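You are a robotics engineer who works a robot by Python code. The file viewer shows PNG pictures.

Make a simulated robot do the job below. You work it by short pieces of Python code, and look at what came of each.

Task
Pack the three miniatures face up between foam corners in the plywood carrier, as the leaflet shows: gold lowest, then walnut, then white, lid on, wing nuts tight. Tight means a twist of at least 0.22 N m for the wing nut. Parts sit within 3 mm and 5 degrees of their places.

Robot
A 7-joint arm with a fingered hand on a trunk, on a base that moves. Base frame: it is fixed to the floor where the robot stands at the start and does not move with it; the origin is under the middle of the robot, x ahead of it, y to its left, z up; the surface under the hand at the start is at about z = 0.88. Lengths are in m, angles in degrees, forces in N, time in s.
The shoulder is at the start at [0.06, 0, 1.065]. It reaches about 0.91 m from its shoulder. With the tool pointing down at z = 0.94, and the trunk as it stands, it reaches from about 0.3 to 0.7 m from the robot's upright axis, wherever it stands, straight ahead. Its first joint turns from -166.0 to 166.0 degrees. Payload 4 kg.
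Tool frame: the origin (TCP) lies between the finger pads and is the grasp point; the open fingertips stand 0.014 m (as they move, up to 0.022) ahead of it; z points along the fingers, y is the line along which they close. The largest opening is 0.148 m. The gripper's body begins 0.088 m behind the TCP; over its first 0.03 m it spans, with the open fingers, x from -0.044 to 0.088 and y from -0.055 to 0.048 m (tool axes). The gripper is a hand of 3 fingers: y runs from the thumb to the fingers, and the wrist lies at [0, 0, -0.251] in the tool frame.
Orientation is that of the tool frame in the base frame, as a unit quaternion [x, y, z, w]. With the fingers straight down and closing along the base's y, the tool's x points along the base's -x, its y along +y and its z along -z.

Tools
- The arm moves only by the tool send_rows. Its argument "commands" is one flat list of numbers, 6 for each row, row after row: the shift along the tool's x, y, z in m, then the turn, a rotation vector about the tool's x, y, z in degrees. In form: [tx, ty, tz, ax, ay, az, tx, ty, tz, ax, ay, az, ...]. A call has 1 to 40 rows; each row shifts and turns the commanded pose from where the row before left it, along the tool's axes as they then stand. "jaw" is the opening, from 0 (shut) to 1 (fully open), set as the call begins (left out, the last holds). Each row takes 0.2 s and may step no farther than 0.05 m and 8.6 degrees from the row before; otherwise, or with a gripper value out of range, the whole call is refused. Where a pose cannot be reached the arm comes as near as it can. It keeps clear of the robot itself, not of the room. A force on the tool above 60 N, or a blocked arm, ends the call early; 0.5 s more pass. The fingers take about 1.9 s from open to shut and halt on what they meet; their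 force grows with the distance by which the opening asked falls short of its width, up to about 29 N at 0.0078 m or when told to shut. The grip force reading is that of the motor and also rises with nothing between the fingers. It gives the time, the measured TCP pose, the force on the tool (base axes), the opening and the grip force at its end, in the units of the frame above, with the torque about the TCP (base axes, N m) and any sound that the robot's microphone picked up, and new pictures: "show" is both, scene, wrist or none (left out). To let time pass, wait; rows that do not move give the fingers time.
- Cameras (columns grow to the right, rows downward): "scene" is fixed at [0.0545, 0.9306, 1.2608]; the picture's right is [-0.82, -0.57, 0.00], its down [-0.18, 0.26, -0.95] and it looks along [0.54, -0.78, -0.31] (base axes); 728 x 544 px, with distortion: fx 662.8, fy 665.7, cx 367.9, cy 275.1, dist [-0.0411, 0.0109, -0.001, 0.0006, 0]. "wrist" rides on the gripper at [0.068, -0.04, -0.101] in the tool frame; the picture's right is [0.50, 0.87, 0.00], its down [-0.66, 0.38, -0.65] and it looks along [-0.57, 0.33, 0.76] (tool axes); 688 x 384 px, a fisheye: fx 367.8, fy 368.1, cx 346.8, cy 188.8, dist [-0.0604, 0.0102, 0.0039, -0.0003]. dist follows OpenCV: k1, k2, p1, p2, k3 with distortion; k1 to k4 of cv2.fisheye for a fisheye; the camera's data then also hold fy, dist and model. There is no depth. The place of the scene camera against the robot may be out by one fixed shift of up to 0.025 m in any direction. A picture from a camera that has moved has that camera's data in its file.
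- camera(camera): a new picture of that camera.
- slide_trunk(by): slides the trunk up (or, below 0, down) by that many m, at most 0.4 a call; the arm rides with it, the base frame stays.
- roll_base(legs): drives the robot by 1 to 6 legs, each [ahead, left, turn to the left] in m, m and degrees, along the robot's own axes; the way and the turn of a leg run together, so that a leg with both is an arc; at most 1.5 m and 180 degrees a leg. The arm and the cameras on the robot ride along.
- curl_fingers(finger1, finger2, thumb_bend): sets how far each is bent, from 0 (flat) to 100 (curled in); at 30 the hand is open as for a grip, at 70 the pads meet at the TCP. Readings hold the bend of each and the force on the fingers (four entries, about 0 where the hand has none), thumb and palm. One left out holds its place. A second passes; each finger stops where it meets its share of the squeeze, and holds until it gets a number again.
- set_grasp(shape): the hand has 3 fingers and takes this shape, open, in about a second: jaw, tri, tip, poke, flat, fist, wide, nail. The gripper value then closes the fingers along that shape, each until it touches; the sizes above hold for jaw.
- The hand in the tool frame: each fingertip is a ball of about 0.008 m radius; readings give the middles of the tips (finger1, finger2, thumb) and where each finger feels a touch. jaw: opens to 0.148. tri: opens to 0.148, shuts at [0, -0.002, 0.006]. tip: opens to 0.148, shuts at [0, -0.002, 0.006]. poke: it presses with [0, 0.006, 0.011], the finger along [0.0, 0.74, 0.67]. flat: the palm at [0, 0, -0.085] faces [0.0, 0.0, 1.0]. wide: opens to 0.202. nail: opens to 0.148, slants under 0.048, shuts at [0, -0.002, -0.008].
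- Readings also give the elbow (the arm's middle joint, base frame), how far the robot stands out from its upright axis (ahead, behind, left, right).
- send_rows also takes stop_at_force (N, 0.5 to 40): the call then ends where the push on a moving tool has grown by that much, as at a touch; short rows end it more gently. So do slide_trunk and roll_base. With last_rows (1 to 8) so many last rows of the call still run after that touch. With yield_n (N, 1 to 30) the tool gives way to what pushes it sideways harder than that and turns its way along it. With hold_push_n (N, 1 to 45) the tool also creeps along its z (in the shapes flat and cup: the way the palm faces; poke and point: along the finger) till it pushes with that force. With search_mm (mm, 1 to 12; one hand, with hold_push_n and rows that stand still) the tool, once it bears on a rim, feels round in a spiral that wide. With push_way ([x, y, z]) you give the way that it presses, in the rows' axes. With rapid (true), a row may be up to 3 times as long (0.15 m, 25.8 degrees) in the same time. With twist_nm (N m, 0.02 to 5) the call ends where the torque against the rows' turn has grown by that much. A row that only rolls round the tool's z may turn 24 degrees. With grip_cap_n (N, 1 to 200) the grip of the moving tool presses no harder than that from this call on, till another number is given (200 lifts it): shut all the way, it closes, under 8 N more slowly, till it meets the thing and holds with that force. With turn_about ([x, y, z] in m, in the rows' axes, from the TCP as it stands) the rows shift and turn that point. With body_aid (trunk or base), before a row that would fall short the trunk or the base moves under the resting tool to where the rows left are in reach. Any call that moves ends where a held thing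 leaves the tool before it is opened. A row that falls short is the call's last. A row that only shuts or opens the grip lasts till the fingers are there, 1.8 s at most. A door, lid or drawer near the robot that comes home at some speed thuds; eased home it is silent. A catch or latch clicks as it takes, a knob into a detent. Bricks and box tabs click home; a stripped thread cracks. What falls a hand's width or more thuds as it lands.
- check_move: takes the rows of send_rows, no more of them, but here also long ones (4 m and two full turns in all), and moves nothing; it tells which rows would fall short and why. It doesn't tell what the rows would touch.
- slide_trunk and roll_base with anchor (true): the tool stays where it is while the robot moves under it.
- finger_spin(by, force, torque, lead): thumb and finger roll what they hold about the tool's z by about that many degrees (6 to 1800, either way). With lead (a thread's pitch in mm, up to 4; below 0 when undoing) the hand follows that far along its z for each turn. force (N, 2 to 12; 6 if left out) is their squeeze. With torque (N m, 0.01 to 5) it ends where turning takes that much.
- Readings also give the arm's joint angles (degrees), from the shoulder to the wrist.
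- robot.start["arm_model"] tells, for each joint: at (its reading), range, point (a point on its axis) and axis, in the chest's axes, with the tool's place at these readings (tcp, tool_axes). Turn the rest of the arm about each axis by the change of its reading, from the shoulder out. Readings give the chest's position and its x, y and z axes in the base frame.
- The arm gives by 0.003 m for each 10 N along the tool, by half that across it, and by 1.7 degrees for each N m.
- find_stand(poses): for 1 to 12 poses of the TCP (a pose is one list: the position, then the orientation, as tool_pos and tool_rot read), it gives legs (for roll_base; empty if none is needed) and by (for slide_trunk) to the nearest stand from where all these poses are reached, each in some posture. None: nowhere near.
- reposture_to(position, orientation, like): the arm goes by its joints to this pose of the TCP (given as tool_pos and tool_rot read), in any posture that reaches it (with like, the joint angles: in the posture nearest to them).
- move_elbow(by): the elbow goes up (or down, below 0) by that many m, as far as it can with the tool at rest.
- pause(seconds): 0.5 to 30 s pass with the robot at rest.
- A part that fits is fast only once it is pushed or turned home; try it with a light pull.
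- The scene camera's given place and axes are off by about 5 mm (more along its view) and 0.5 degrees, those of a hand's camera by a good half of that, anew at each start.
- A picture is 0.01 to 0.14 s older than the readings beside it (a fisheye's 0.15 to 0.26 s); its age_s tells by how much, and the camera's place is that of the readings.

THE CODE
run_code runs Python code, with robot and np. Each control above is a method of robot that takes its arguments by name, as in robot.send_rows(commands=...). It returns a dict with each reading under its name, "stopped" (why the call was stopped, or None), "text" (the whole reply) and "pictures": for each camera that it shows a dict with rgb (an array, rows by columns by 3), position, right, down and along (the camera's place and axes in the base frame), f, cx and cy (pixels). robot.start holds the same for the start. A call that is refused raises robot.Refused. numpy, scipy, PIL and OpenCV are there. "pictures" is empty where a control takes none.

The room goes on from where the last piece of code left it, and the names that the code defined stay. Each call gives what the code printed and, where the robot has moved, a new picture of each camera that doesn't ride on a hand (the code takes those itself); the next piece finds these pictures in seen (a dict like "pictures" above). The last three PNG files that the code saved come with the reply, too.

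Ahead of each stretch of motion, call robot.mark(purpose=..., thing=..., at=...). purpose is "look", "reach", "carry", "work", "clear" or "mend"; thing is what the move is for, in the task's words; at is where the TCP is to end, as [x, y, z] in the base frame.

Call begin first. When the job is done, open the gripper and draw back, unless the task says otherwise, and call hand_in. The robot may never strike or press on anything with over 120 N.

Request:
begin()

```text
The code runs in /workdir/runs/start0.
time_s: 0.0
tool_pos: [0.4675, -0.0262, 1.1846]
tool_rot: [-0.001, 1.0, 0.0, 0.0]
ft_force: [0.4, 0.3, 0.2]
wrist_torque: [-0.01, 0.0, 0.01]
finger_gap: 0.1481
gripper_force: 0.0
shape: jaw
bend: [30.0, 30.0, 30.0]
finger forces: [0.0, 0.0, 0.0, 0.1, 0.0, 0.0]
fingertips: [[0.0702, 0.041, 0.0057], [-0.0714, 0.0411, 0.0056], [0.0, -0.0816, 0.0049]]
joint angles: [-17.0, 9.1, -24.3, 80.4, 3.7, 91.3, -96.9]
elbow: [0.1473, 0.0074, 1.3936]
trunk travel left (down, up): [-0.5, 0.09]
robot x, y, heading: [-0.0028, -0.0017, 0.2]
stands out: [0.55, 0.285, 0.329, 0.261]
chest position: [0.0003, -0.0009, 1.0656]
chest axes: [[1.0, 0.0, 0.0], [0.0, 1.0, -0.0001], [0.0, 0.0001, 1.0]]
at 0 s; pictures: scene
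```

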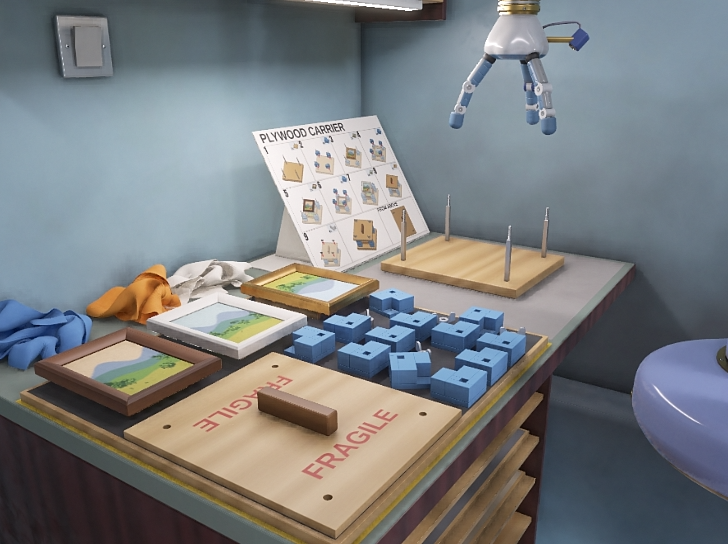

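```python
import numpy as np, cv2, json
from PIL import Image
print(robot.start.keys())
print({k:v for k,v in robot.start.items() if k not in('pictures','text')})
r=robot.camera(camera='wrist')
print(r.keys())
for k,p in r['pictures'].items():
    print(k,{a:b for a,b in p.items() if a!='rgb'})
w=r['pictures']['wrist']
Image.fromarray(w['rgb']).resize((1376,768),Image.LANCZOS).save('w0.png')
s=robot.camera(camera='scene')['pictures']['scene']
print({a:b for a,b in s.items() if a!='rgb'})
S0=s
Image.fromarray(s['rgb']).crop((240,100,450,290)).resize((1260,1140),Image.LANCZOS).save('leaf.png')
Image.fromarray(s['rgb']).crop((260,260,560,430)).resize((1500,850),Image.LANCZOS).save('foam.png')
```

```text
dict_keys(['stopped', 'text', 'time_s', 'tool_pos', 'tool_rot', 'ft_force', 'wrist_torque', 'finger_gap', 'gripper_force', 'shape', 'bend', 'finger forces', 'fingertips', 'joint angles', 'elbow', 'trunk travel left (down, up)', 'robot x, y, heading', 'stands out', 'chest position', 'chest axes', 'pictures', 'arm_model'])
{'stopped': None, 'time_s': 0.0, 'tool_pos': [0.4675, -0.0262, 1.1846], 'tool_rot': [-0.001, 1.0, 0.0, 0.0], 'ft_force': [0.4, 0.3, 0.2], 'wrist_torque': [-0.01, 0.0, 0.01], 'finger_gap': 0.1481, 'gripper_force': 0.0, 'shape': 'jaw', 'bend': [30.0, 30.0, 30.0], 'finger forces': [0.0, 0.0, 0.0, 0.1, 0.0, 0.0], 'fingertips': [[0.0702, 0.041, 0.0057], [-0.0714, 0.0411, 0.0056], [0.0, -0.0816, 0.0049]], 'joint angles': [-17.0, 9.1, -24.3, 80.4, 3.7, 91.3, -96.9], 'elbow': [0.1473, 0.0074, 1.3936], 'trunk travel left (down, up)': [-0.5, 0.09], 'robot x, y, heading': [-0.0028, -0.0017, 0.2], 'stands out': [0.55, 0.285, 0.329, 0.261], 'chest position': [0.0003, -0.0009, 1.0656], 'chest axes': [[1.0, 0.0, 0.0], [0.0, 1.0, -0.0001], [0.0, 0.0001, 1.0]], 'arm_model':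 {'at': [-17.04, 9.06, -24.27, 80.39, 3.69, 91.31, -96.9], 'range': [[-164.0, 164.0], [-84.0, 118.0], [-147.0, 147.0], [2.0, 147.0], [-164.0, 164.0], [-115.0, 115.0], [-172.0, 172.0]], 'point': [[0.06, -0.0001, -0.1617], [0.06, -0.0001, 0.0002], [0.0752, 0.0046, 0.0999], [0.1465, 0.0107, 0.3274], [0.2486, 0.0008, 0.3662], [0.4669, -0.0255, 0.3713], [0.4669, -0.0255, 0.3013]], 'axis': [[0.0, 0.0001, -1.0], [-0.2931, 0.9561, 0.0001], [0.1506, 0.0461, 0.9875], [0.1209, 0.9906, -0.0647], [0.9926, -0.1196, 0.0232], [0.1196, 0.9928, -0.0003], [0.0003, -0.0004, -1.0]], 'slides': [False, False, False, False, False, False, False], 'tcp': [0.467, -0.0256, 0.1206], 'tool_axes': [[-1.0, -0.0005, -0.0003], [-0.0005, 1.0, -0.0004], [0.0003, -0.0004, -1.0]]}}
dict_keys(['stopped', 'text', 'taken', 'pictures'])
wrist {'position': array([ 0.3983, -0.0641,  1.2876]), 'right': array([-5.002e-01,  8.659e-01, -1.000e-04]), 'down': array([0.656 , 0.3791, 0.6528]), 'along': array([ 0.5653,  0.3264, -0.7576]), 'f': 367.8, 'cx': 346.8, 'cy': 188.8, 'fy': 368.1, 'dist': array([-0.0604,  0.0102,  0.0039, -0.0003]), 'model': 'fisheye', 'age_s': 0.221}
{'position': array([0.0545, 0.9306, 1.2608]), 'right': array([-0.8209, -0.5711,  0.    ]), 'down': array([-0.1778,  0.2556, -0.9503]), 'along': array([ 0.5427, -0.7801, -0.3114]), 'f': 662.8, 'cx': 367.9, 'cy': 275.1, 'fy': 665.7, 'dist': array([-0.0411,  0.0109, -0.001 ,  0.0006,  0.    ]), 'model': 'radial', 'age_s': 0.075}
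at 0 s; pictures: w0.png, leaf.png, foam.png
```

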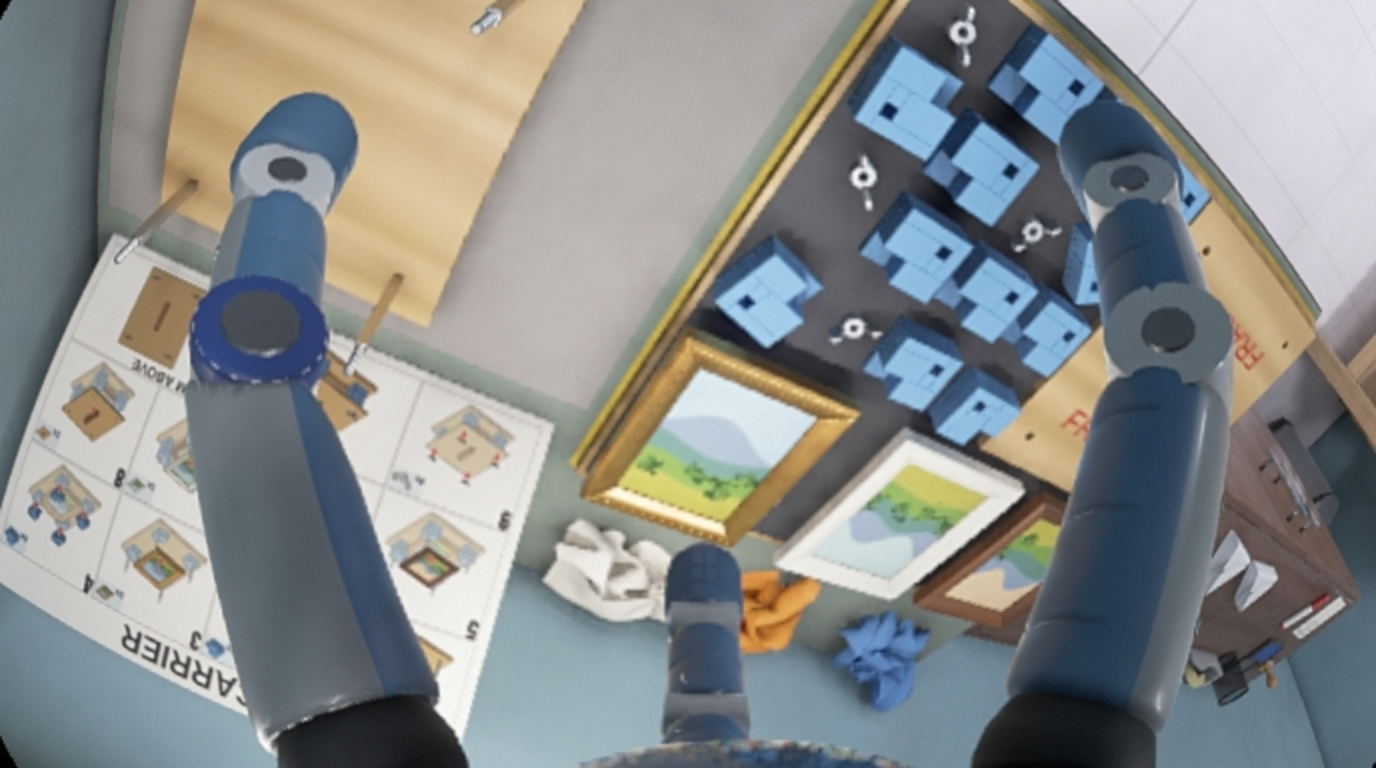

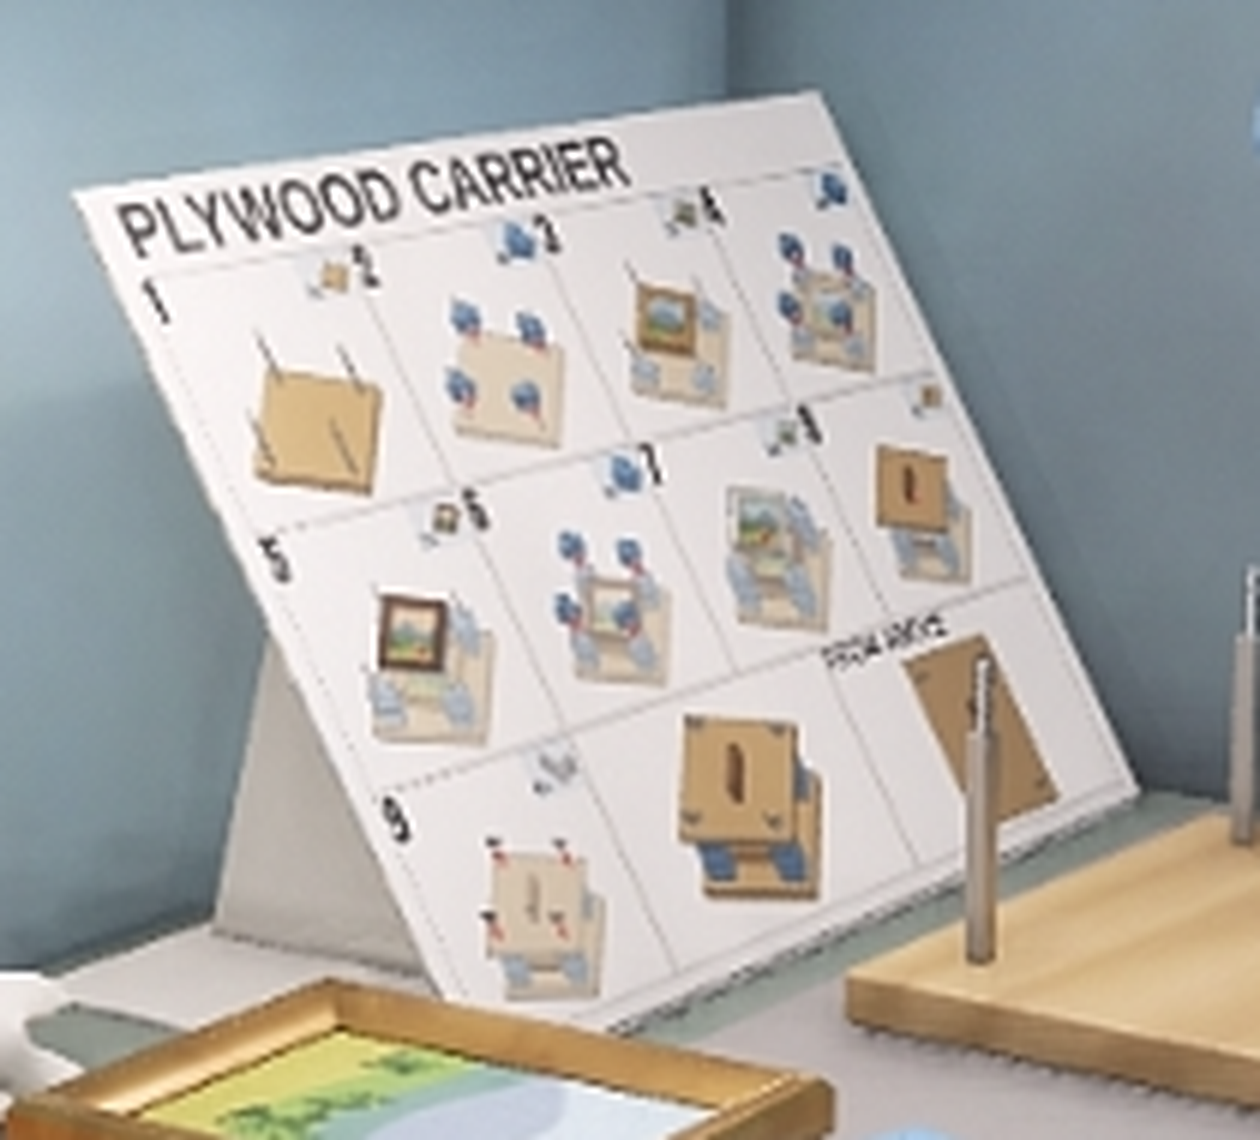

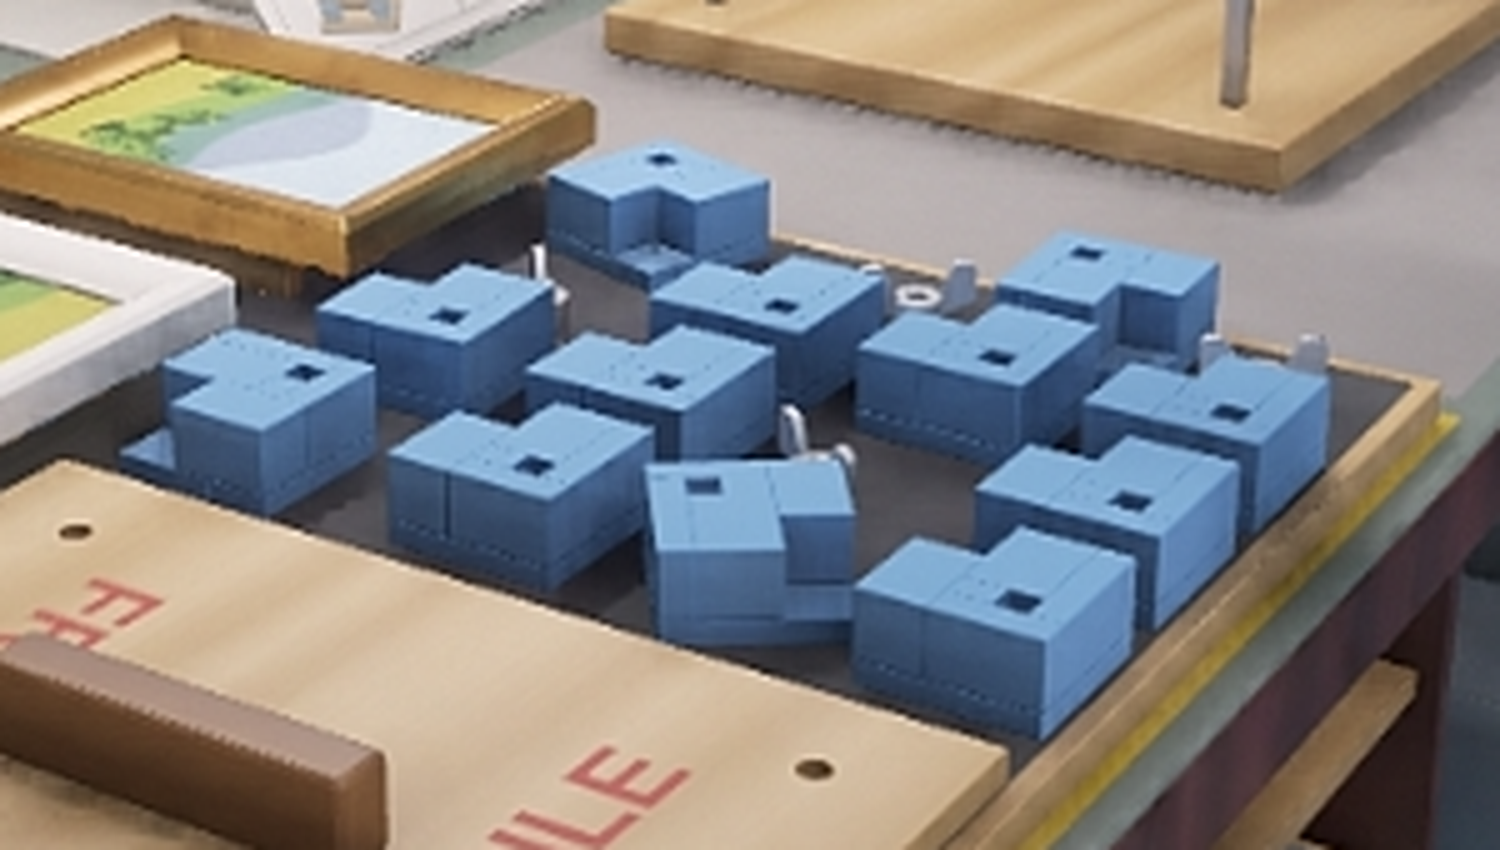

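```python
from scipy.spatial.transform import Rotation as Rot
from scipy.optimize import least_squares
W0=w
def camR(p): 
    M=np.array([p['right'],p['down'],p['along']],float)
    u,_,vt=np.linalg.svd(M); return u@vt
def proj(p,X):
    X=np.asarray(X,float); sh=X.shape[:-1]; X=X.reshape(-1,3)
    c=(X-np.array(p['position']))@camR(p).T
    d=p['dist']
    if p['model']=='fisheye':
        r=np.hypot(c[:,0],c[:,1]); th=np.arctan2(r,c[:,2])
        td=th*(1+d[0]*th**2+d[1]*th**4+d[2]*th**6+d[3]*th**8)
        s=td/np.maximum(r,1e-12); x=c[:,0]*s; y=c[:,1]*s
    else:
        a=c[:,0]/c[:,2]; b=c[:,1]/c[:,2]; r2=a*a+b*b
        k=1+d[0]*r2+d[1]*r2**2+d[4]*r2**3
        x=a*k+2*d[2]*a*b+d[3]*(r2+2*a*a); y=b*k+d[2]*(r2+2*b*b)+2*d[3]*a*b
    return np.stack([p['f']*x+p['cx'],p['fy']*y+p['cy']],-1).reshape(sh+(2,))
def ray(p,uv):
    uv=np.asarray(uv,float).reshape(-1,1,2)
    K=np.array([[p['f'],0,p['cx']],[0,p['fy'],p['cy']],[0,0,1]])
    if p['model']=='fisheye':
        x=(uv[:,0,0]-p['cx'])/p['f']; y=(uv[:,0,1]-p['cy'])/p['fy']; td=np.hypot(x,y); th=td.copy(); d=p['dist']
        for i in range(20):
            f=th*(1+d[0]*th**2+d[1]*th**4+d[2]*th**6+d[3]*th**8)-td
            th-=f/(1+3*d[0]*th**2+5*d[1]*th**4+7*d[2]*th**6+9*d[3]*th**8)
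        s=np.sin(th)/np.maximum(td,1e-12); v=np.stack([x*s,y*s,np.cos(th)],-1)
    else:
        n=cv2.undistortPoints(uv,K,np.array(p['dist']))[:,0]; v=np.c_[n,np.ones(len(n))]
    v=v@camR(p); return v/np.linalg.norm(v,axis=1,keepdims=True)
def onz(p,uv,z):
    v=ray(p,uv); o=np.array(p['position']); return o+v*((z-o[2])/v[:,2:3])
def tri(obs):
    A=np.zeros((3,3));b=np.zeros(3)
    for p,uv in obs:
        v=ray(p,uv)[0]; M=np.eye(3)-np.outer(v,v); A+=M; b+=M@np.array(p['position'])
    X=np.linalg.solve(A,b)
    return X,[np.round(proj(p,X)-uv,1) for p,uv in obs]
def ortho(p,z,x0,x1,y0,y1,res=0.0005,grid=0.02):
    # picture: up=+x, left=+y
    xs=np.arange(x1,x0,-res); ys=np.arange(y1,y0,-res)
    X,Y=np.meshgrid(xs,ys,indexing='ij'); uv=proj(p,np.stack([X,Y,np.full_like(X,z)],-1)).astype(np.float32)
    im=cv2.remap(p['rgb'],uv[...,0],uv[...,1],cv2.INTER_CUBIC)
    im=np.ascontiguousarray(im)
    if grid:
        for x in np.arange(np.ceil(x0/grid)*grid,x1,grid):
            r=int(round((x1-x)/res)); cv2.line(im,(0,r),(12,r),(255,0,0),1); cv2.putText(im,'%.2f'%x,(14,r+4),0,0.4,(255,0,0),1)
        for y in np.arange(np.ceil(y0/grid)*grid,y1,grid):
            c=int(round((y1-y)/res)); cv2.line(im,(c,0),(c,12),(255,0,0),1); cv2.putText(im,'%.2f'%y,(c-14,24),0,0.35,(255,0,0),1)
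    return im
def save(im,n): Image.fromarray(im).save(n)
def zoom(p,box,k,n=None,ticks=10):
    x0,y0,x1,y1=box
    im=np.array(Image.fromarray(p['rgb']).crop(box).resize(((x1-x0)*k,(y1-y0)*k),Image.BICUBIC))
    for x in range((x0//ticks+1)*ticks,x1,ticks):
        c=int((x-x0+0.5)*k); cv2.line(im,(c,0),(c,8),(255,0,0),1); cv2.putText(im,str(x),(c-12,20),0,0.38,(255,0,0),1)
    for y in range((y0//ticks+1)*ticks,y1,ticks):
        c=int((y-y0+0.5)*k); cv2.line(im,(0,c),(8,c),(255,0,0),1); cv2.putText(im,str(y),(10,c+4),0,0.38,(255,0,0),1)
    if n: save(im,n)
    return im
# rough triangulation
pairs={'postFL base':((403.3,260),(199,138)),'postFR base':((447,240),(97,92)),'postFL tip':((403.7,209),(174.5,185)),'postFR tip':((448.5,194),(60,130)),
'postNL tip':((509.5,226),(238,14)),'board FL top':((381,263),(214,162)),'hole A':((392.3,292),(373,150)),'holeB':((477.5,310.5),(444,55)),'lidhole':((275,366),(514.5,218)),'lidhole2':((422.8,413.8),(603,125.5)),'lidhole3':((327.5,497.5),(642.5,172))}
for k,(a,b) in pairs.items():
    X,e=tri([(S0,a),(W0,b)]); print(k,X.round(4),e)
zoom(S0,(370,180,580,310),6,'a.png')
save(ortho(W0,0.92,0.3,0.85,0.0,0.65,0.0006,0.05),'b.png')
save(ortho(S0,0.92,0.3,0.85,0.0,0.65,0.0006,0.05),'c.png')
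```

```text
postFL base [ 0.7048 -0.114   0.8935] [array([-3. , -2.4]), array([ 0.8, -5.4])]
postFR base [ 0.7032 -0.2873  0.8945] [array([-2.8, -1.8]), array([ 0.7, -5. ])]
postFL tip [ 0.7027 -0.112   0.994 ] [array([-2.2, -2.3]), array([ 0.7, -5.2])]
postFR tip [ 0.6998 -0.2824  0.9949] [array([-2.3, -1.9]), array([ 0.7, -5.2])]
postNL tip [ 0.4925 -0.1125  0.9889] [array([-4. , -1.4]), array([ 1.4, -8.1])]
board FL top [ 0.7353 -0.0822  0.8907] [array([-3. , -2.6]), array([ 0.8, -5.4])]
hole A [0.5993 0.0908 0.9099] [array([-4.2, -3.1]), array([ 1.1, -6.6])]
holeB [0.4507 0.091  0.909 ] [array([-5.3, -2. ]), array([ 1.6, -7. ])]
lidhole [0.5973 0.3708 0.8939] [array([-5.5, -5.2]), array([ 0.8, -5.9])]
lidhole2 [0.3807 0.3715 0.8937] [array([-8. , -3.6]), array([ 1.6, -5.9])]
lidhole3 [0.3764 0.546  0.8943] [array([-9.5, -5.7]), array([ 1.3, -5.2])]
at 0 s; pictures: a.png, b.png, c.png
```

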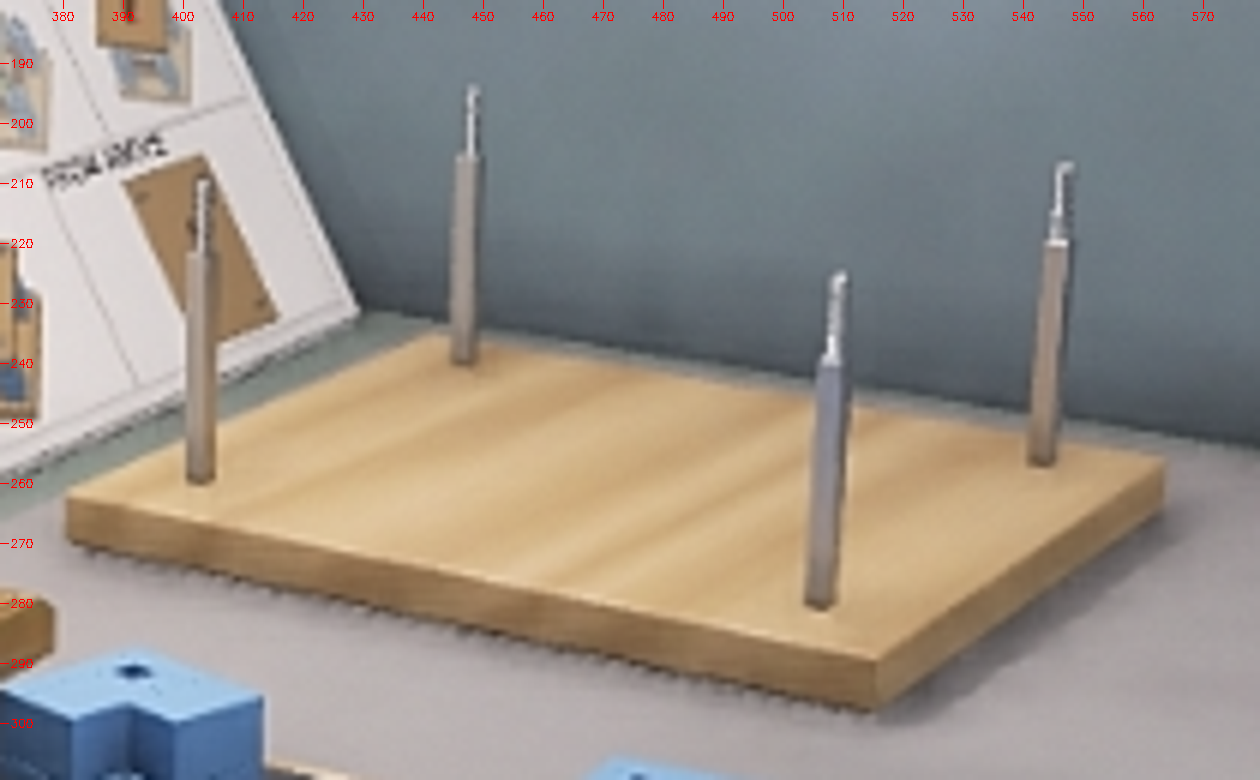

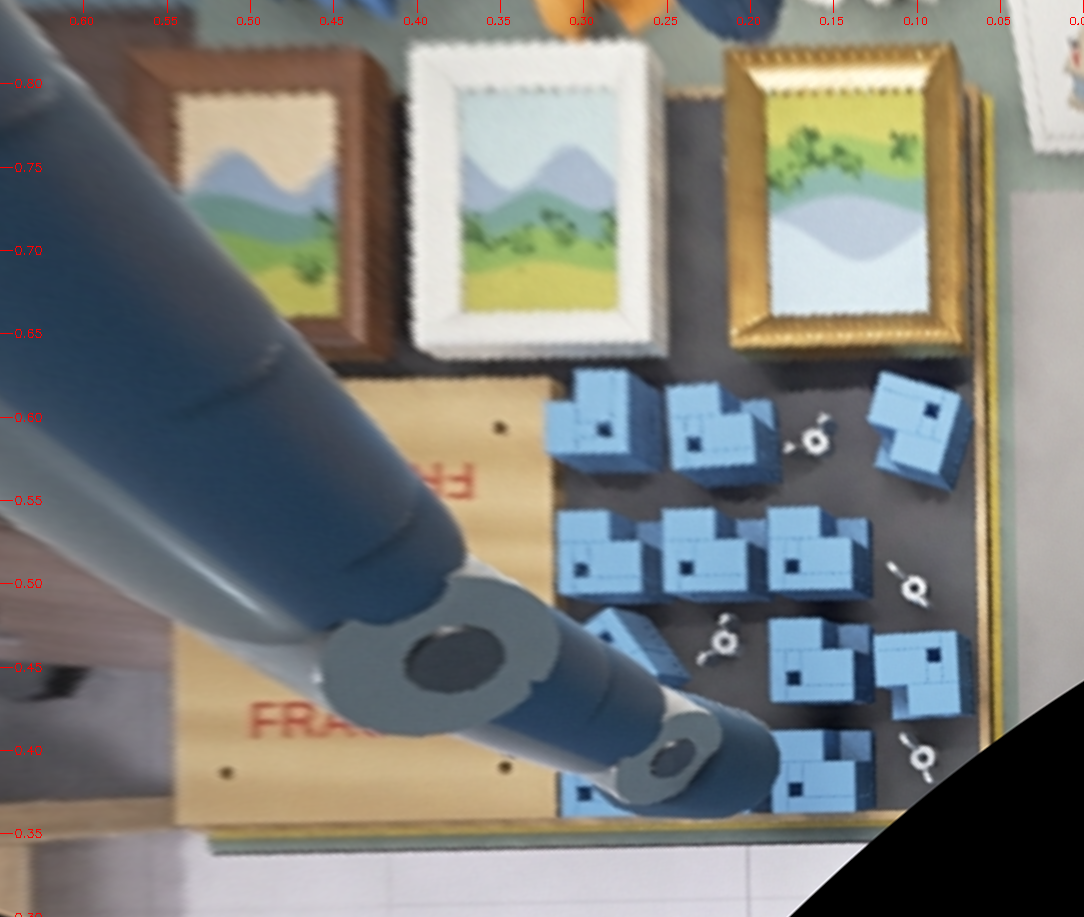

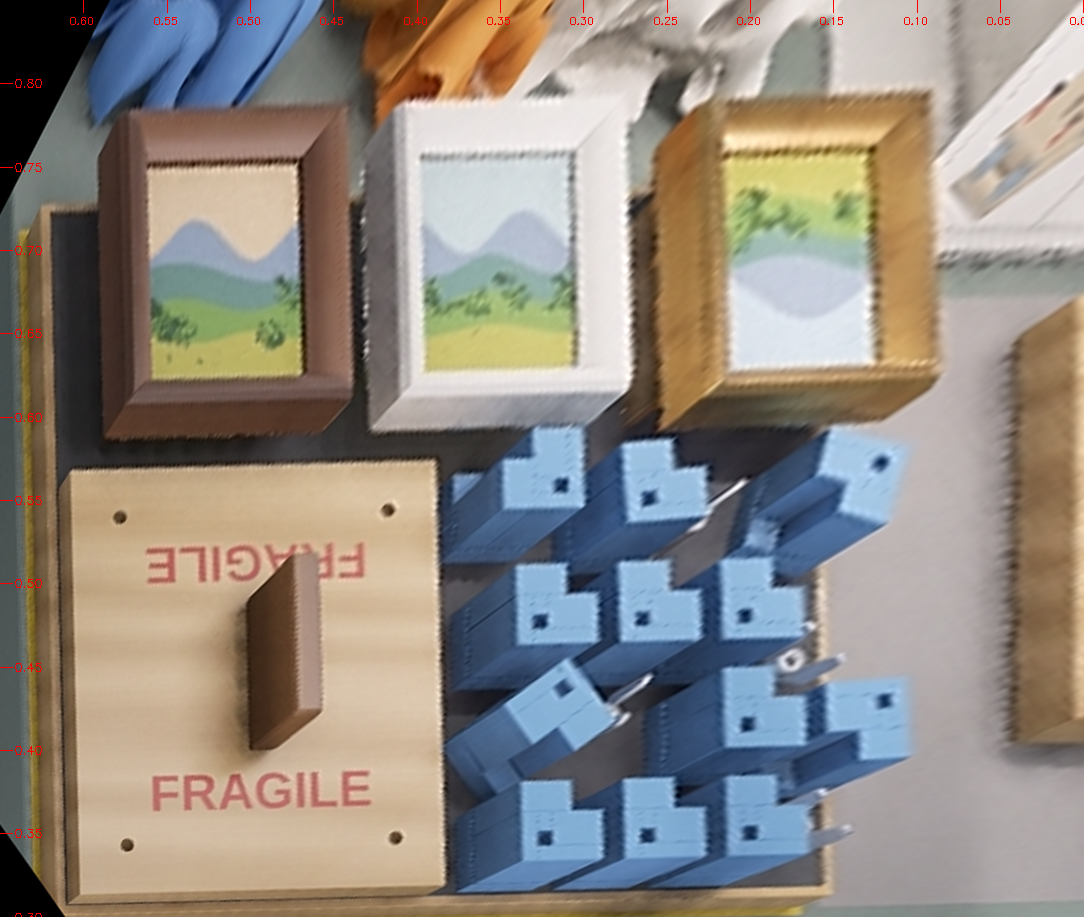

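```python
import time
def Rth(th):
    # tool pointing down, thumb (-y tool) along base azimuth th
    t=np.radians(th); y=-np.array([np.cos(t),np.sin(t),0]); z=np.array([0,0,-1.]); return np.c_[np.cross(y,z),y,z]
def pose(p,th): return list(map(float,p))+list(map(float,Rot.from_matrix(Rth(th)).as_quat()))
car=[pose([0.70,-0.118,1.04],-135),pose([0.70,-0.282,1.04],135),pose([0.495,-0.118,1.04],-45),pose([0.495,-0.282,1.04],45),pose([0.70,-0.282,0.92],135),pose([0.70,-0.118,0.92],-135)]
foam=[pose([0.39,0.30,0.91],-45),pose([0.60,0.31,0.91],45),pose([0.60,0.31,1.0],45),pose([0.39,0.17,0.91],-45)]
for name,ps in [('car',car),('car+foam',car+foam),('gold',car+[pose([0.72,0.14,0.92],180)]),('walnut',[pose([0.71,0.5,0.92],180),pose([0.71,0.5,1.0],180)]),('FR',[car[1]])]:
    try:
        r=robot.find_stand(poses=ps); print(name,r['text'] if isinstance(r,dict) else r)
    except Exception as e: print(name,e)
am=robot.start['arm_model']
P=np.array(am['point']); print([np.linalg.norm(P[i+1]-P[i]).round(4) for i in range(6)], np.linalg.norm(P[3]-P[1]),np.linalg.norm(P[5]-P[3]))
zoom(S0,(430,0,610,150),6,'a.png')
zoom(S0,(480,250,728,544),4,'b.png')
zoom(W0,(340,0,620,240),5,'c.png')
```

```text
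car legs: None
by: None
car+foam legs: None
by: None
gold legs: None
by: None
walnut legs: [[0.15, 0.45, 0.0]]
by: -0.1
FR legs: [[0.6, -0.825, 0.0], [0.0, 0.0, 30.0]]
by: 0.0
[np.float64(0.1619), np.float64(0.101), np.float64(0.2385), np.float64(0.1097), np.float64(0.2199), np.float64(0.07)] 0.33861295013628767 0.3254132910623043
at 0 s; pictures: scene, a.png, b.png, c.png
```

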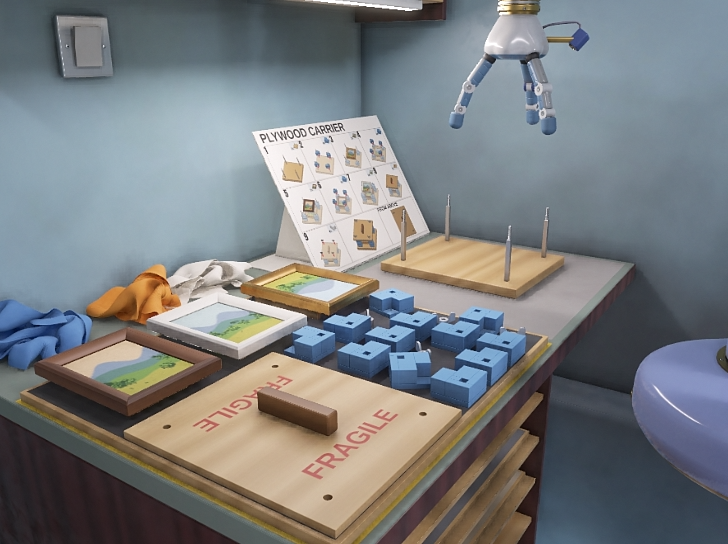

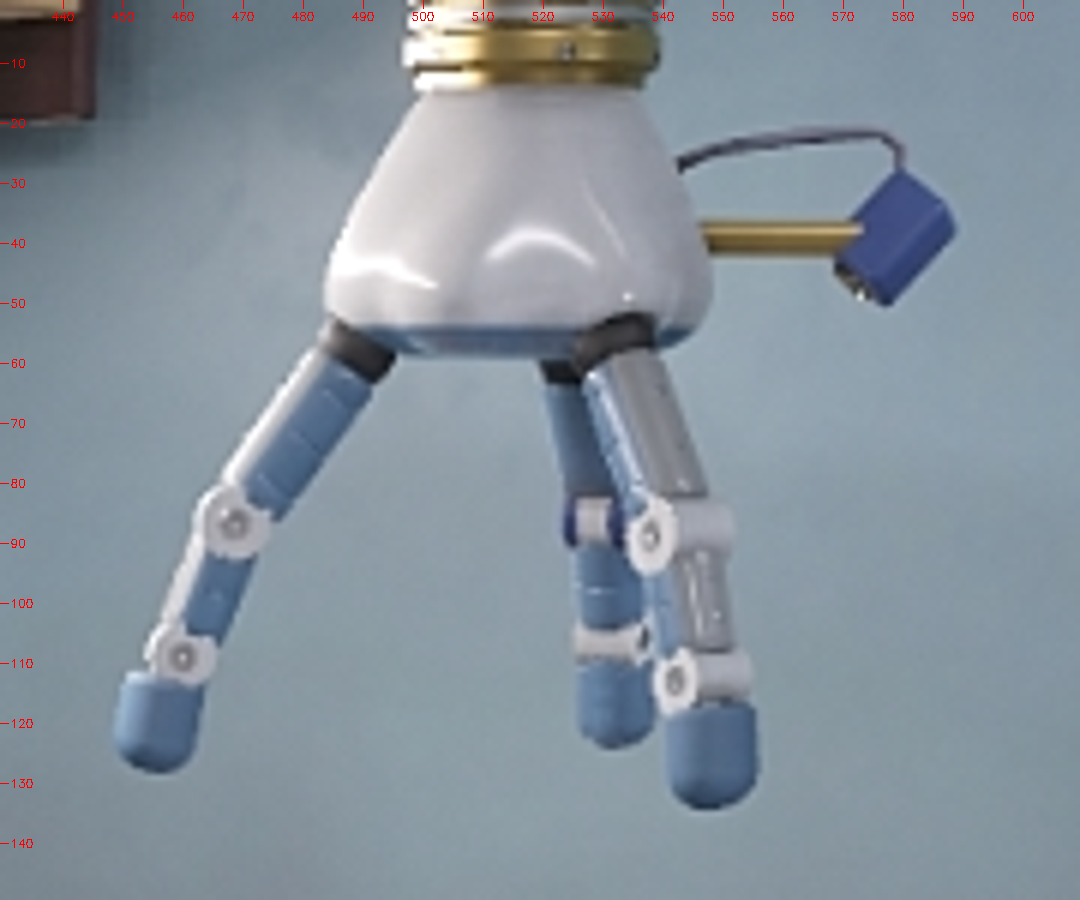

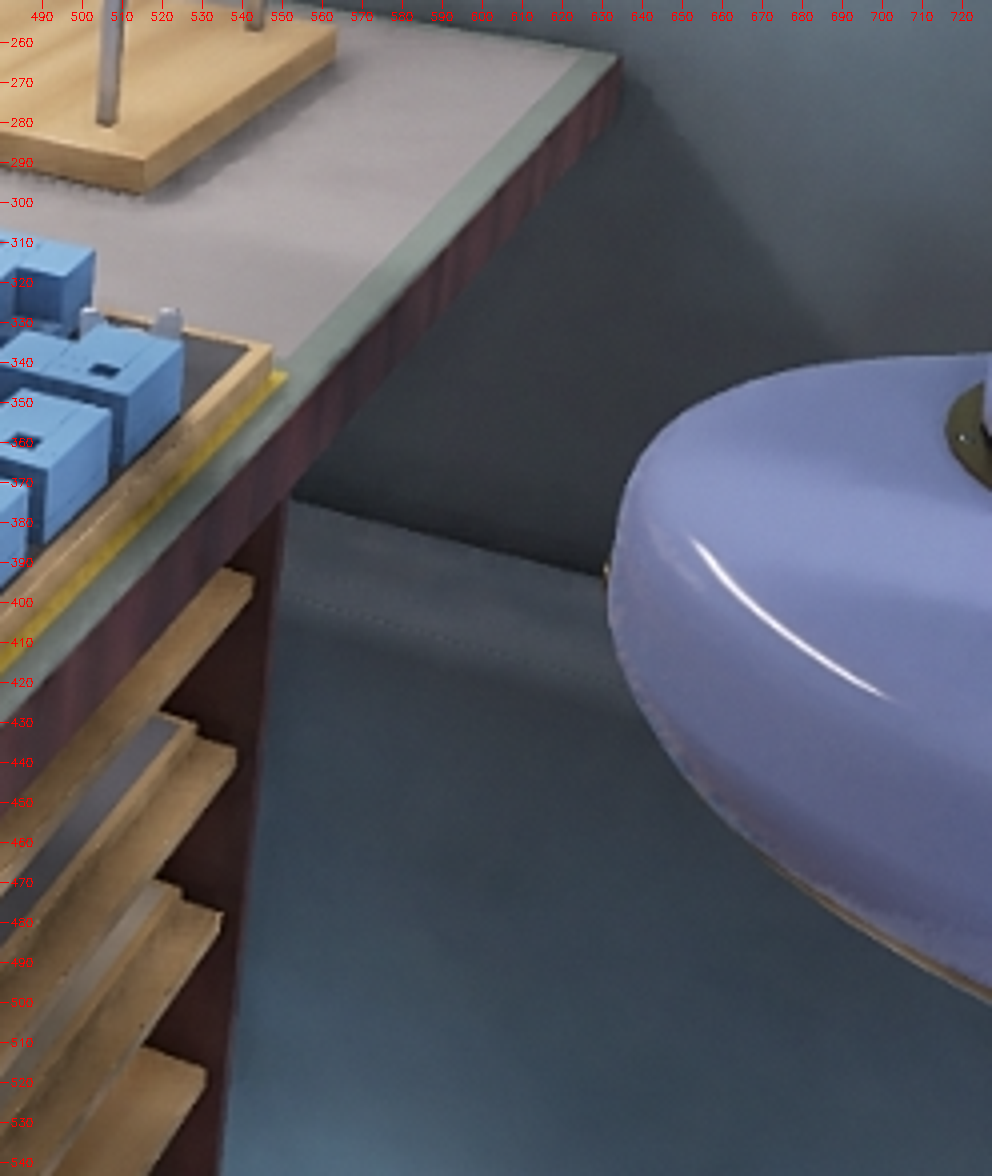

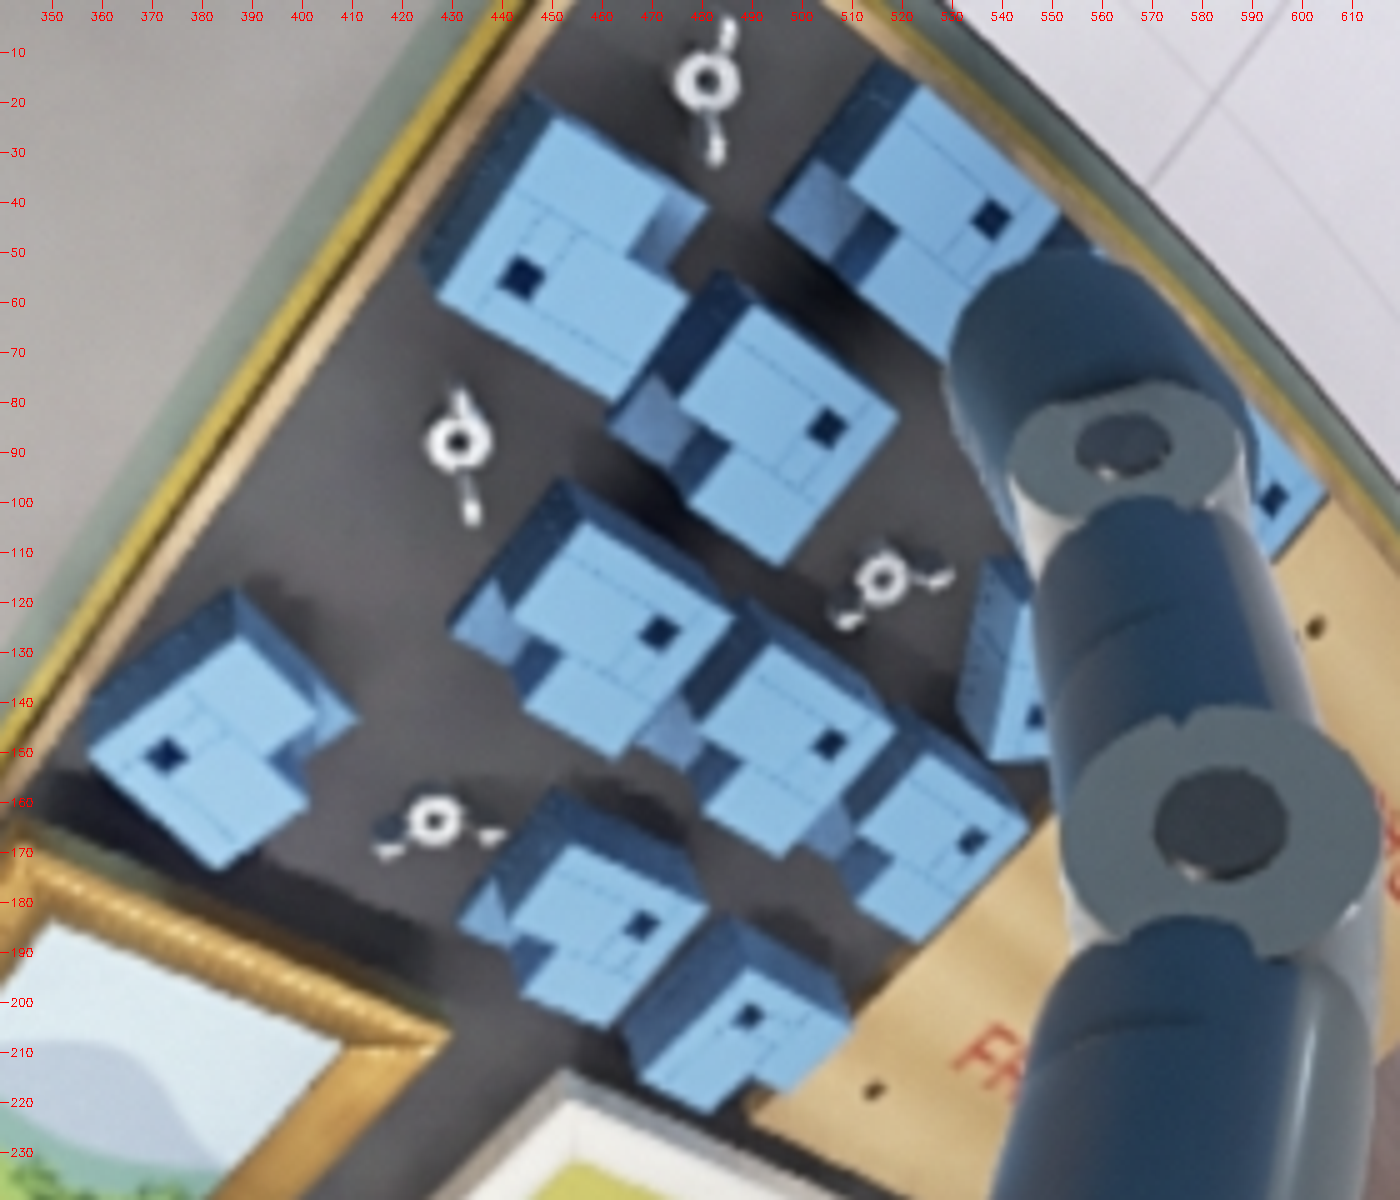

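```python
def fs(ps):
    r=robot.find_stand(poses=ps); return r.get('legs'),r.get('by')
for y in [-0.5,-0.28,-0.12,0.0,0.14,0.3,0.5]:
    for x in [0.66,0.70,0.75,0.8]:
        t=time.time(); print(x,y,fs([pose([x,y,0.94],-135)]),round(time.time()-t,1))
```

```text
0.66 -0.5 ([[0.3, -0.9, 0.0]], 0.0) 0.3
0.7 -0.5 ([[0.375, -0.9, 0.0]], 0.0) 0.4
0.75 -0.5 ([[0.375, -0.9, 0.0]], 0.0) 0.4
0.8 -0.5 ([[0.45, -0.9, 0.0]], 0.0) 0.3
0.66 -0.28 ([[0.15, 0.0, 0.0]], -0.1) 0.4
0.7 -0.28 ([[0.15, 0.0, 0.0]], -0.1) 0.5
0.75 -0.28 ([[0.675, -0.825, 0.0], [0.0, 0.0, 30.0]], 0.0) 0.5
0.8 -0.28 ([[0.675, -0.825, 0.0], [0.0, 0.0, 30.0]], 0.0) 0.4
0.66 -0.12 ([[0.15, 0.0, 0.0]], -0.1) 0.5
0.7 -0.12 ([[0.15, 0.0, 0.0]], -0.1) 0.4
0.75 -0.12 ([[0.15, 0.0, 0.0]], -0.1) 0.4
0.8 -0.12 (None, None) 0.5
0.66 0.0 ([[0.075, 0.0, 0.0]], 0.0) 0.4
0.7 0.0 ([[0.15, 0.0, 0.0]], -0.1) 0.5
0.75 0.0 ([[0.15, 0.0, 0.0]], -0.1) 0.5
0.8 0.0 (None, None) 0.4
0.66 0.14 ([[0.15, 0.0, 0.0]], -0.1) 0.4
0.7 0.14 ([[0.15, 0.075, 0.0]], -0.1) 0.5
0.75 0.14 ([[0.15, 0.075, 0.0]], -0.1) 0.4
0.8 0.14 (None, None) 0.4
0.66 0.3 ([[0.15, 0.15, 0.0]], -0.1) 0.5
0.7 0.3 ([[0.15, 0.225, 0.0]], -0.1) 0.5
0.75 0.3 ([[0.15, 0.225, 0.0]], -0.1) 0.5
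0.8 0.3 (None, None) 0.5
0.66 0.5 ([[0.15, 0.375, 0.0]], -0.1) 0.5
0.7 0.5 ([[0.15, 0.45, 0.0]], -0.1) 0.5
0.75 0.5 ([[0.15, 0.45, 0.0]], -0.1) 0.5
0.8 0.5 ([[0.225, 0.825, 0.0]], 0.0) 0.5
at 0 s; pictures: scene
```

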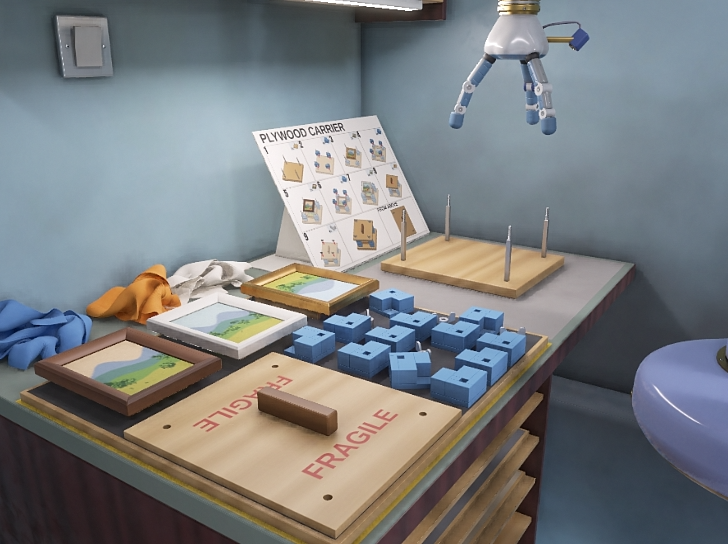

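```python
cor={'A':((391.7,291.3),(372.9,150.5)),'B':((477.1,310.1),(443.7,55.1)),'C':((505.7,341.7),(537.7,43.3)),'D':((458.9,330.9),(504.9,84.9)),
'E':((415.7,320.5),(471.3,125.9)),'F':((392.3,335.7),(505.3,148.1)),'G':((366.3,352.3),(533.7,167.7)),'H':((349.3,322.7),(467.9,184.7)),'I':((320.5,333.9),(489.5,202.7)),'J':((463.5,379.5),(594.3,98.9)),
'l1':((422.3,413.3),(602.7,124.9)),'l2':((274.5,365.7),(514.5,217.5)),'l3':((327.2,497.2),(642.2,172)),
'FLt':((403.5,209.3),(174.3,185)),'FRt':((448.4,194),(59.5,130)),'NLt':((509.5,225),(237.5,14)),'bFL':((380.6,262),(214,162))}
def adj(p,d,rv):
    q=dict(p); q['position']=np.array(p['position'])+d; M=camR(p)@Rot.from_rotvec(rv).as_matrix().T
    q['right'],q['down'],q['along']=M; return q
st=robot.start
Rt=Rot.from_quat(st['tool_rot']).as_matrix(); tips=np.array(st['tool_pos'])+np.array(st['fingertips'])@Rt.T
tip_px=np.array([(547.7,126.7),(455.6,121.2),(531.5,117.3)])
keys=list(cor)
X0=np.array([tri([(S0,cor[k][0]),(W0,cor[k][1])])[0] for k in keys])
def res(v):
    S=adj(S0,v[:3],v[3:6]); W=adj(W0,v[6:9],v[9:12]); X=v[12:].reshape(-1,3)
    r=[(proj(S,X)-[cor[k][0] for k in keys]).ravel()/0.4,(proj(W,X)-[cor[k][1] for k in keys]).ravel()/0.4,(proj(S,tips)-tip_px).ravel()/0.7,
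       v[:3]/0.02,v[3:6]/np.radians(0.4),v[6:9]/0.002,v[9:12]/np.radians(0.25),(X[:10,2]-X[:10,2].mean())/0.0002,(X[10:13,2]-X[10:13,2].mean())/0.0002,(X[13:16,2]-X[13:16,2].mean())/0.001]
    return np.concatenate(r)
o=least_squares(res,np.r_[np.zeros(12),X0.ravel()]); v=o.x
print(o.cost,v[:3],np.degrees(v[3:6]),v[6:9],np.degrees(v[9:12]))
for k,x in zip(keys,v[12:].reshape(-1,3)): print(k,x.round(4))
Sd,Sr=v[:3].copy(),v[3:6].copy()
S=adj(S0,Sd,Sr); W=adj(W0,v[6:9],v[9:12])
print('table corner',onz(S,[(634.5,263.5),(551,347),(480,415)],0.88))
print('posts',onz(S,[(402.8,259.5),(446.7,239.7),(506,280.3),(543,256.5)],0.893))
for yy in (0,0.05):
    vv=ray(S,[(631,393),(728,337.5),(728,500),(716,358)]); o_=S['position']; print(o_+vv*((yy-o_[1])/vv[:,1:2]))
print('cab', [ (S['position']+ray(S,[(550,377),(533,543)])*((yy-S['position'][1])/ray(S,[(550,377),(533,543)])[:,1:2])).round(3) for yy in (0.0,0.05,0.1,0.15)])
save(ortho(W,0.912,0.33,0.65,0.04,0.36,0.0003,0.02),'b.png')
save(ortho(S,0.912,0.33,0.65,0.04,0.36,0.0003,0.02),'c.png')
```

```text
5.047879876363915 [ 0.01979947 -0.01237761  0.01077045] [ 0.19728556 -0.05350934 -0.23165338] [-0.00152214 -0.00048433  0.00074738] [-0.24876588 -0.05684262  0.07615267]
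A [0.6019 0.0891 0.9206]
B [0.4555 0.0874 0.9206]
C [0.375  0.1699 0.9206]
D [0.4416 0.1712 0.9206]
E [0.5086 0.1722 0.9206]
F [0.5074 0.235  0.9206]
G [0.5061 0.2976 0.9206]
H [0.5812 0.2309 0.9206]
I [0.5895 0.2844 0.9206]
J [0.372  0.2954 0.9206]
l1 [0.3875 0.3617 0.9038]
l2 [0.5994 0.3653 0.9038]
l3 [0.3837 0.5347 0.9038]
FLt [ 0.7046 -0.1119  1.0008]
FRt [ 0.7027 -0.2822  1.0017]
NLt [ 0.495  -0.1109  1.001 ]
bFL [ 0.7357 -0.0817  0.9015]
table corner [[ 0.349916   -0.41519646  0.88      ]
 [ 0.348853    0.06398853  0.88      ]
 [ 0.3507639   0.29178346  0.88      ]]
posts [[ 0.72454541 -0.14321473  0.893     ]
 [ 0.72294881 -0.32152952  0.893     ]
 [ 0.50594534 -0.1384113   0.893     ]
 [ 0.50419778 -0.31686388  0.893     ]]
[[2.45494491e-01 1.11022302e-16 8.09258830e-01]
 [1.35257205e-01 0.00000000e+00 9.23162623e-01]
 [9.74661471e-02 0.00000000e+00 6.85734001e-01]
 [1.44874015e-01 0.00000000e+00 8.91225054e-01]]
[[0.2361724  0.05       0.8344331 ]
 [0.13193787 0.05       0.94213449]
 [0.09620465 0.05       0.71763458]
 [0.14103102 0.05       0.91193602]]
cab [array([[0.367, 0.   , 0.801],
       [0.368, 0.   , 0.486]]), array([[0.351, 0.05 , 0.826],
       [0.352, 0.05 , 0.529]]), array([[0.335, 0.1  , 0.852],
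       [0.336, 0.1  , 0.571]]), array([[0.319, 0.15 , 0.878],
       [0.32 , 0.15 , 0.614]])]
at 0 s; pictures: b.png, c.png
```

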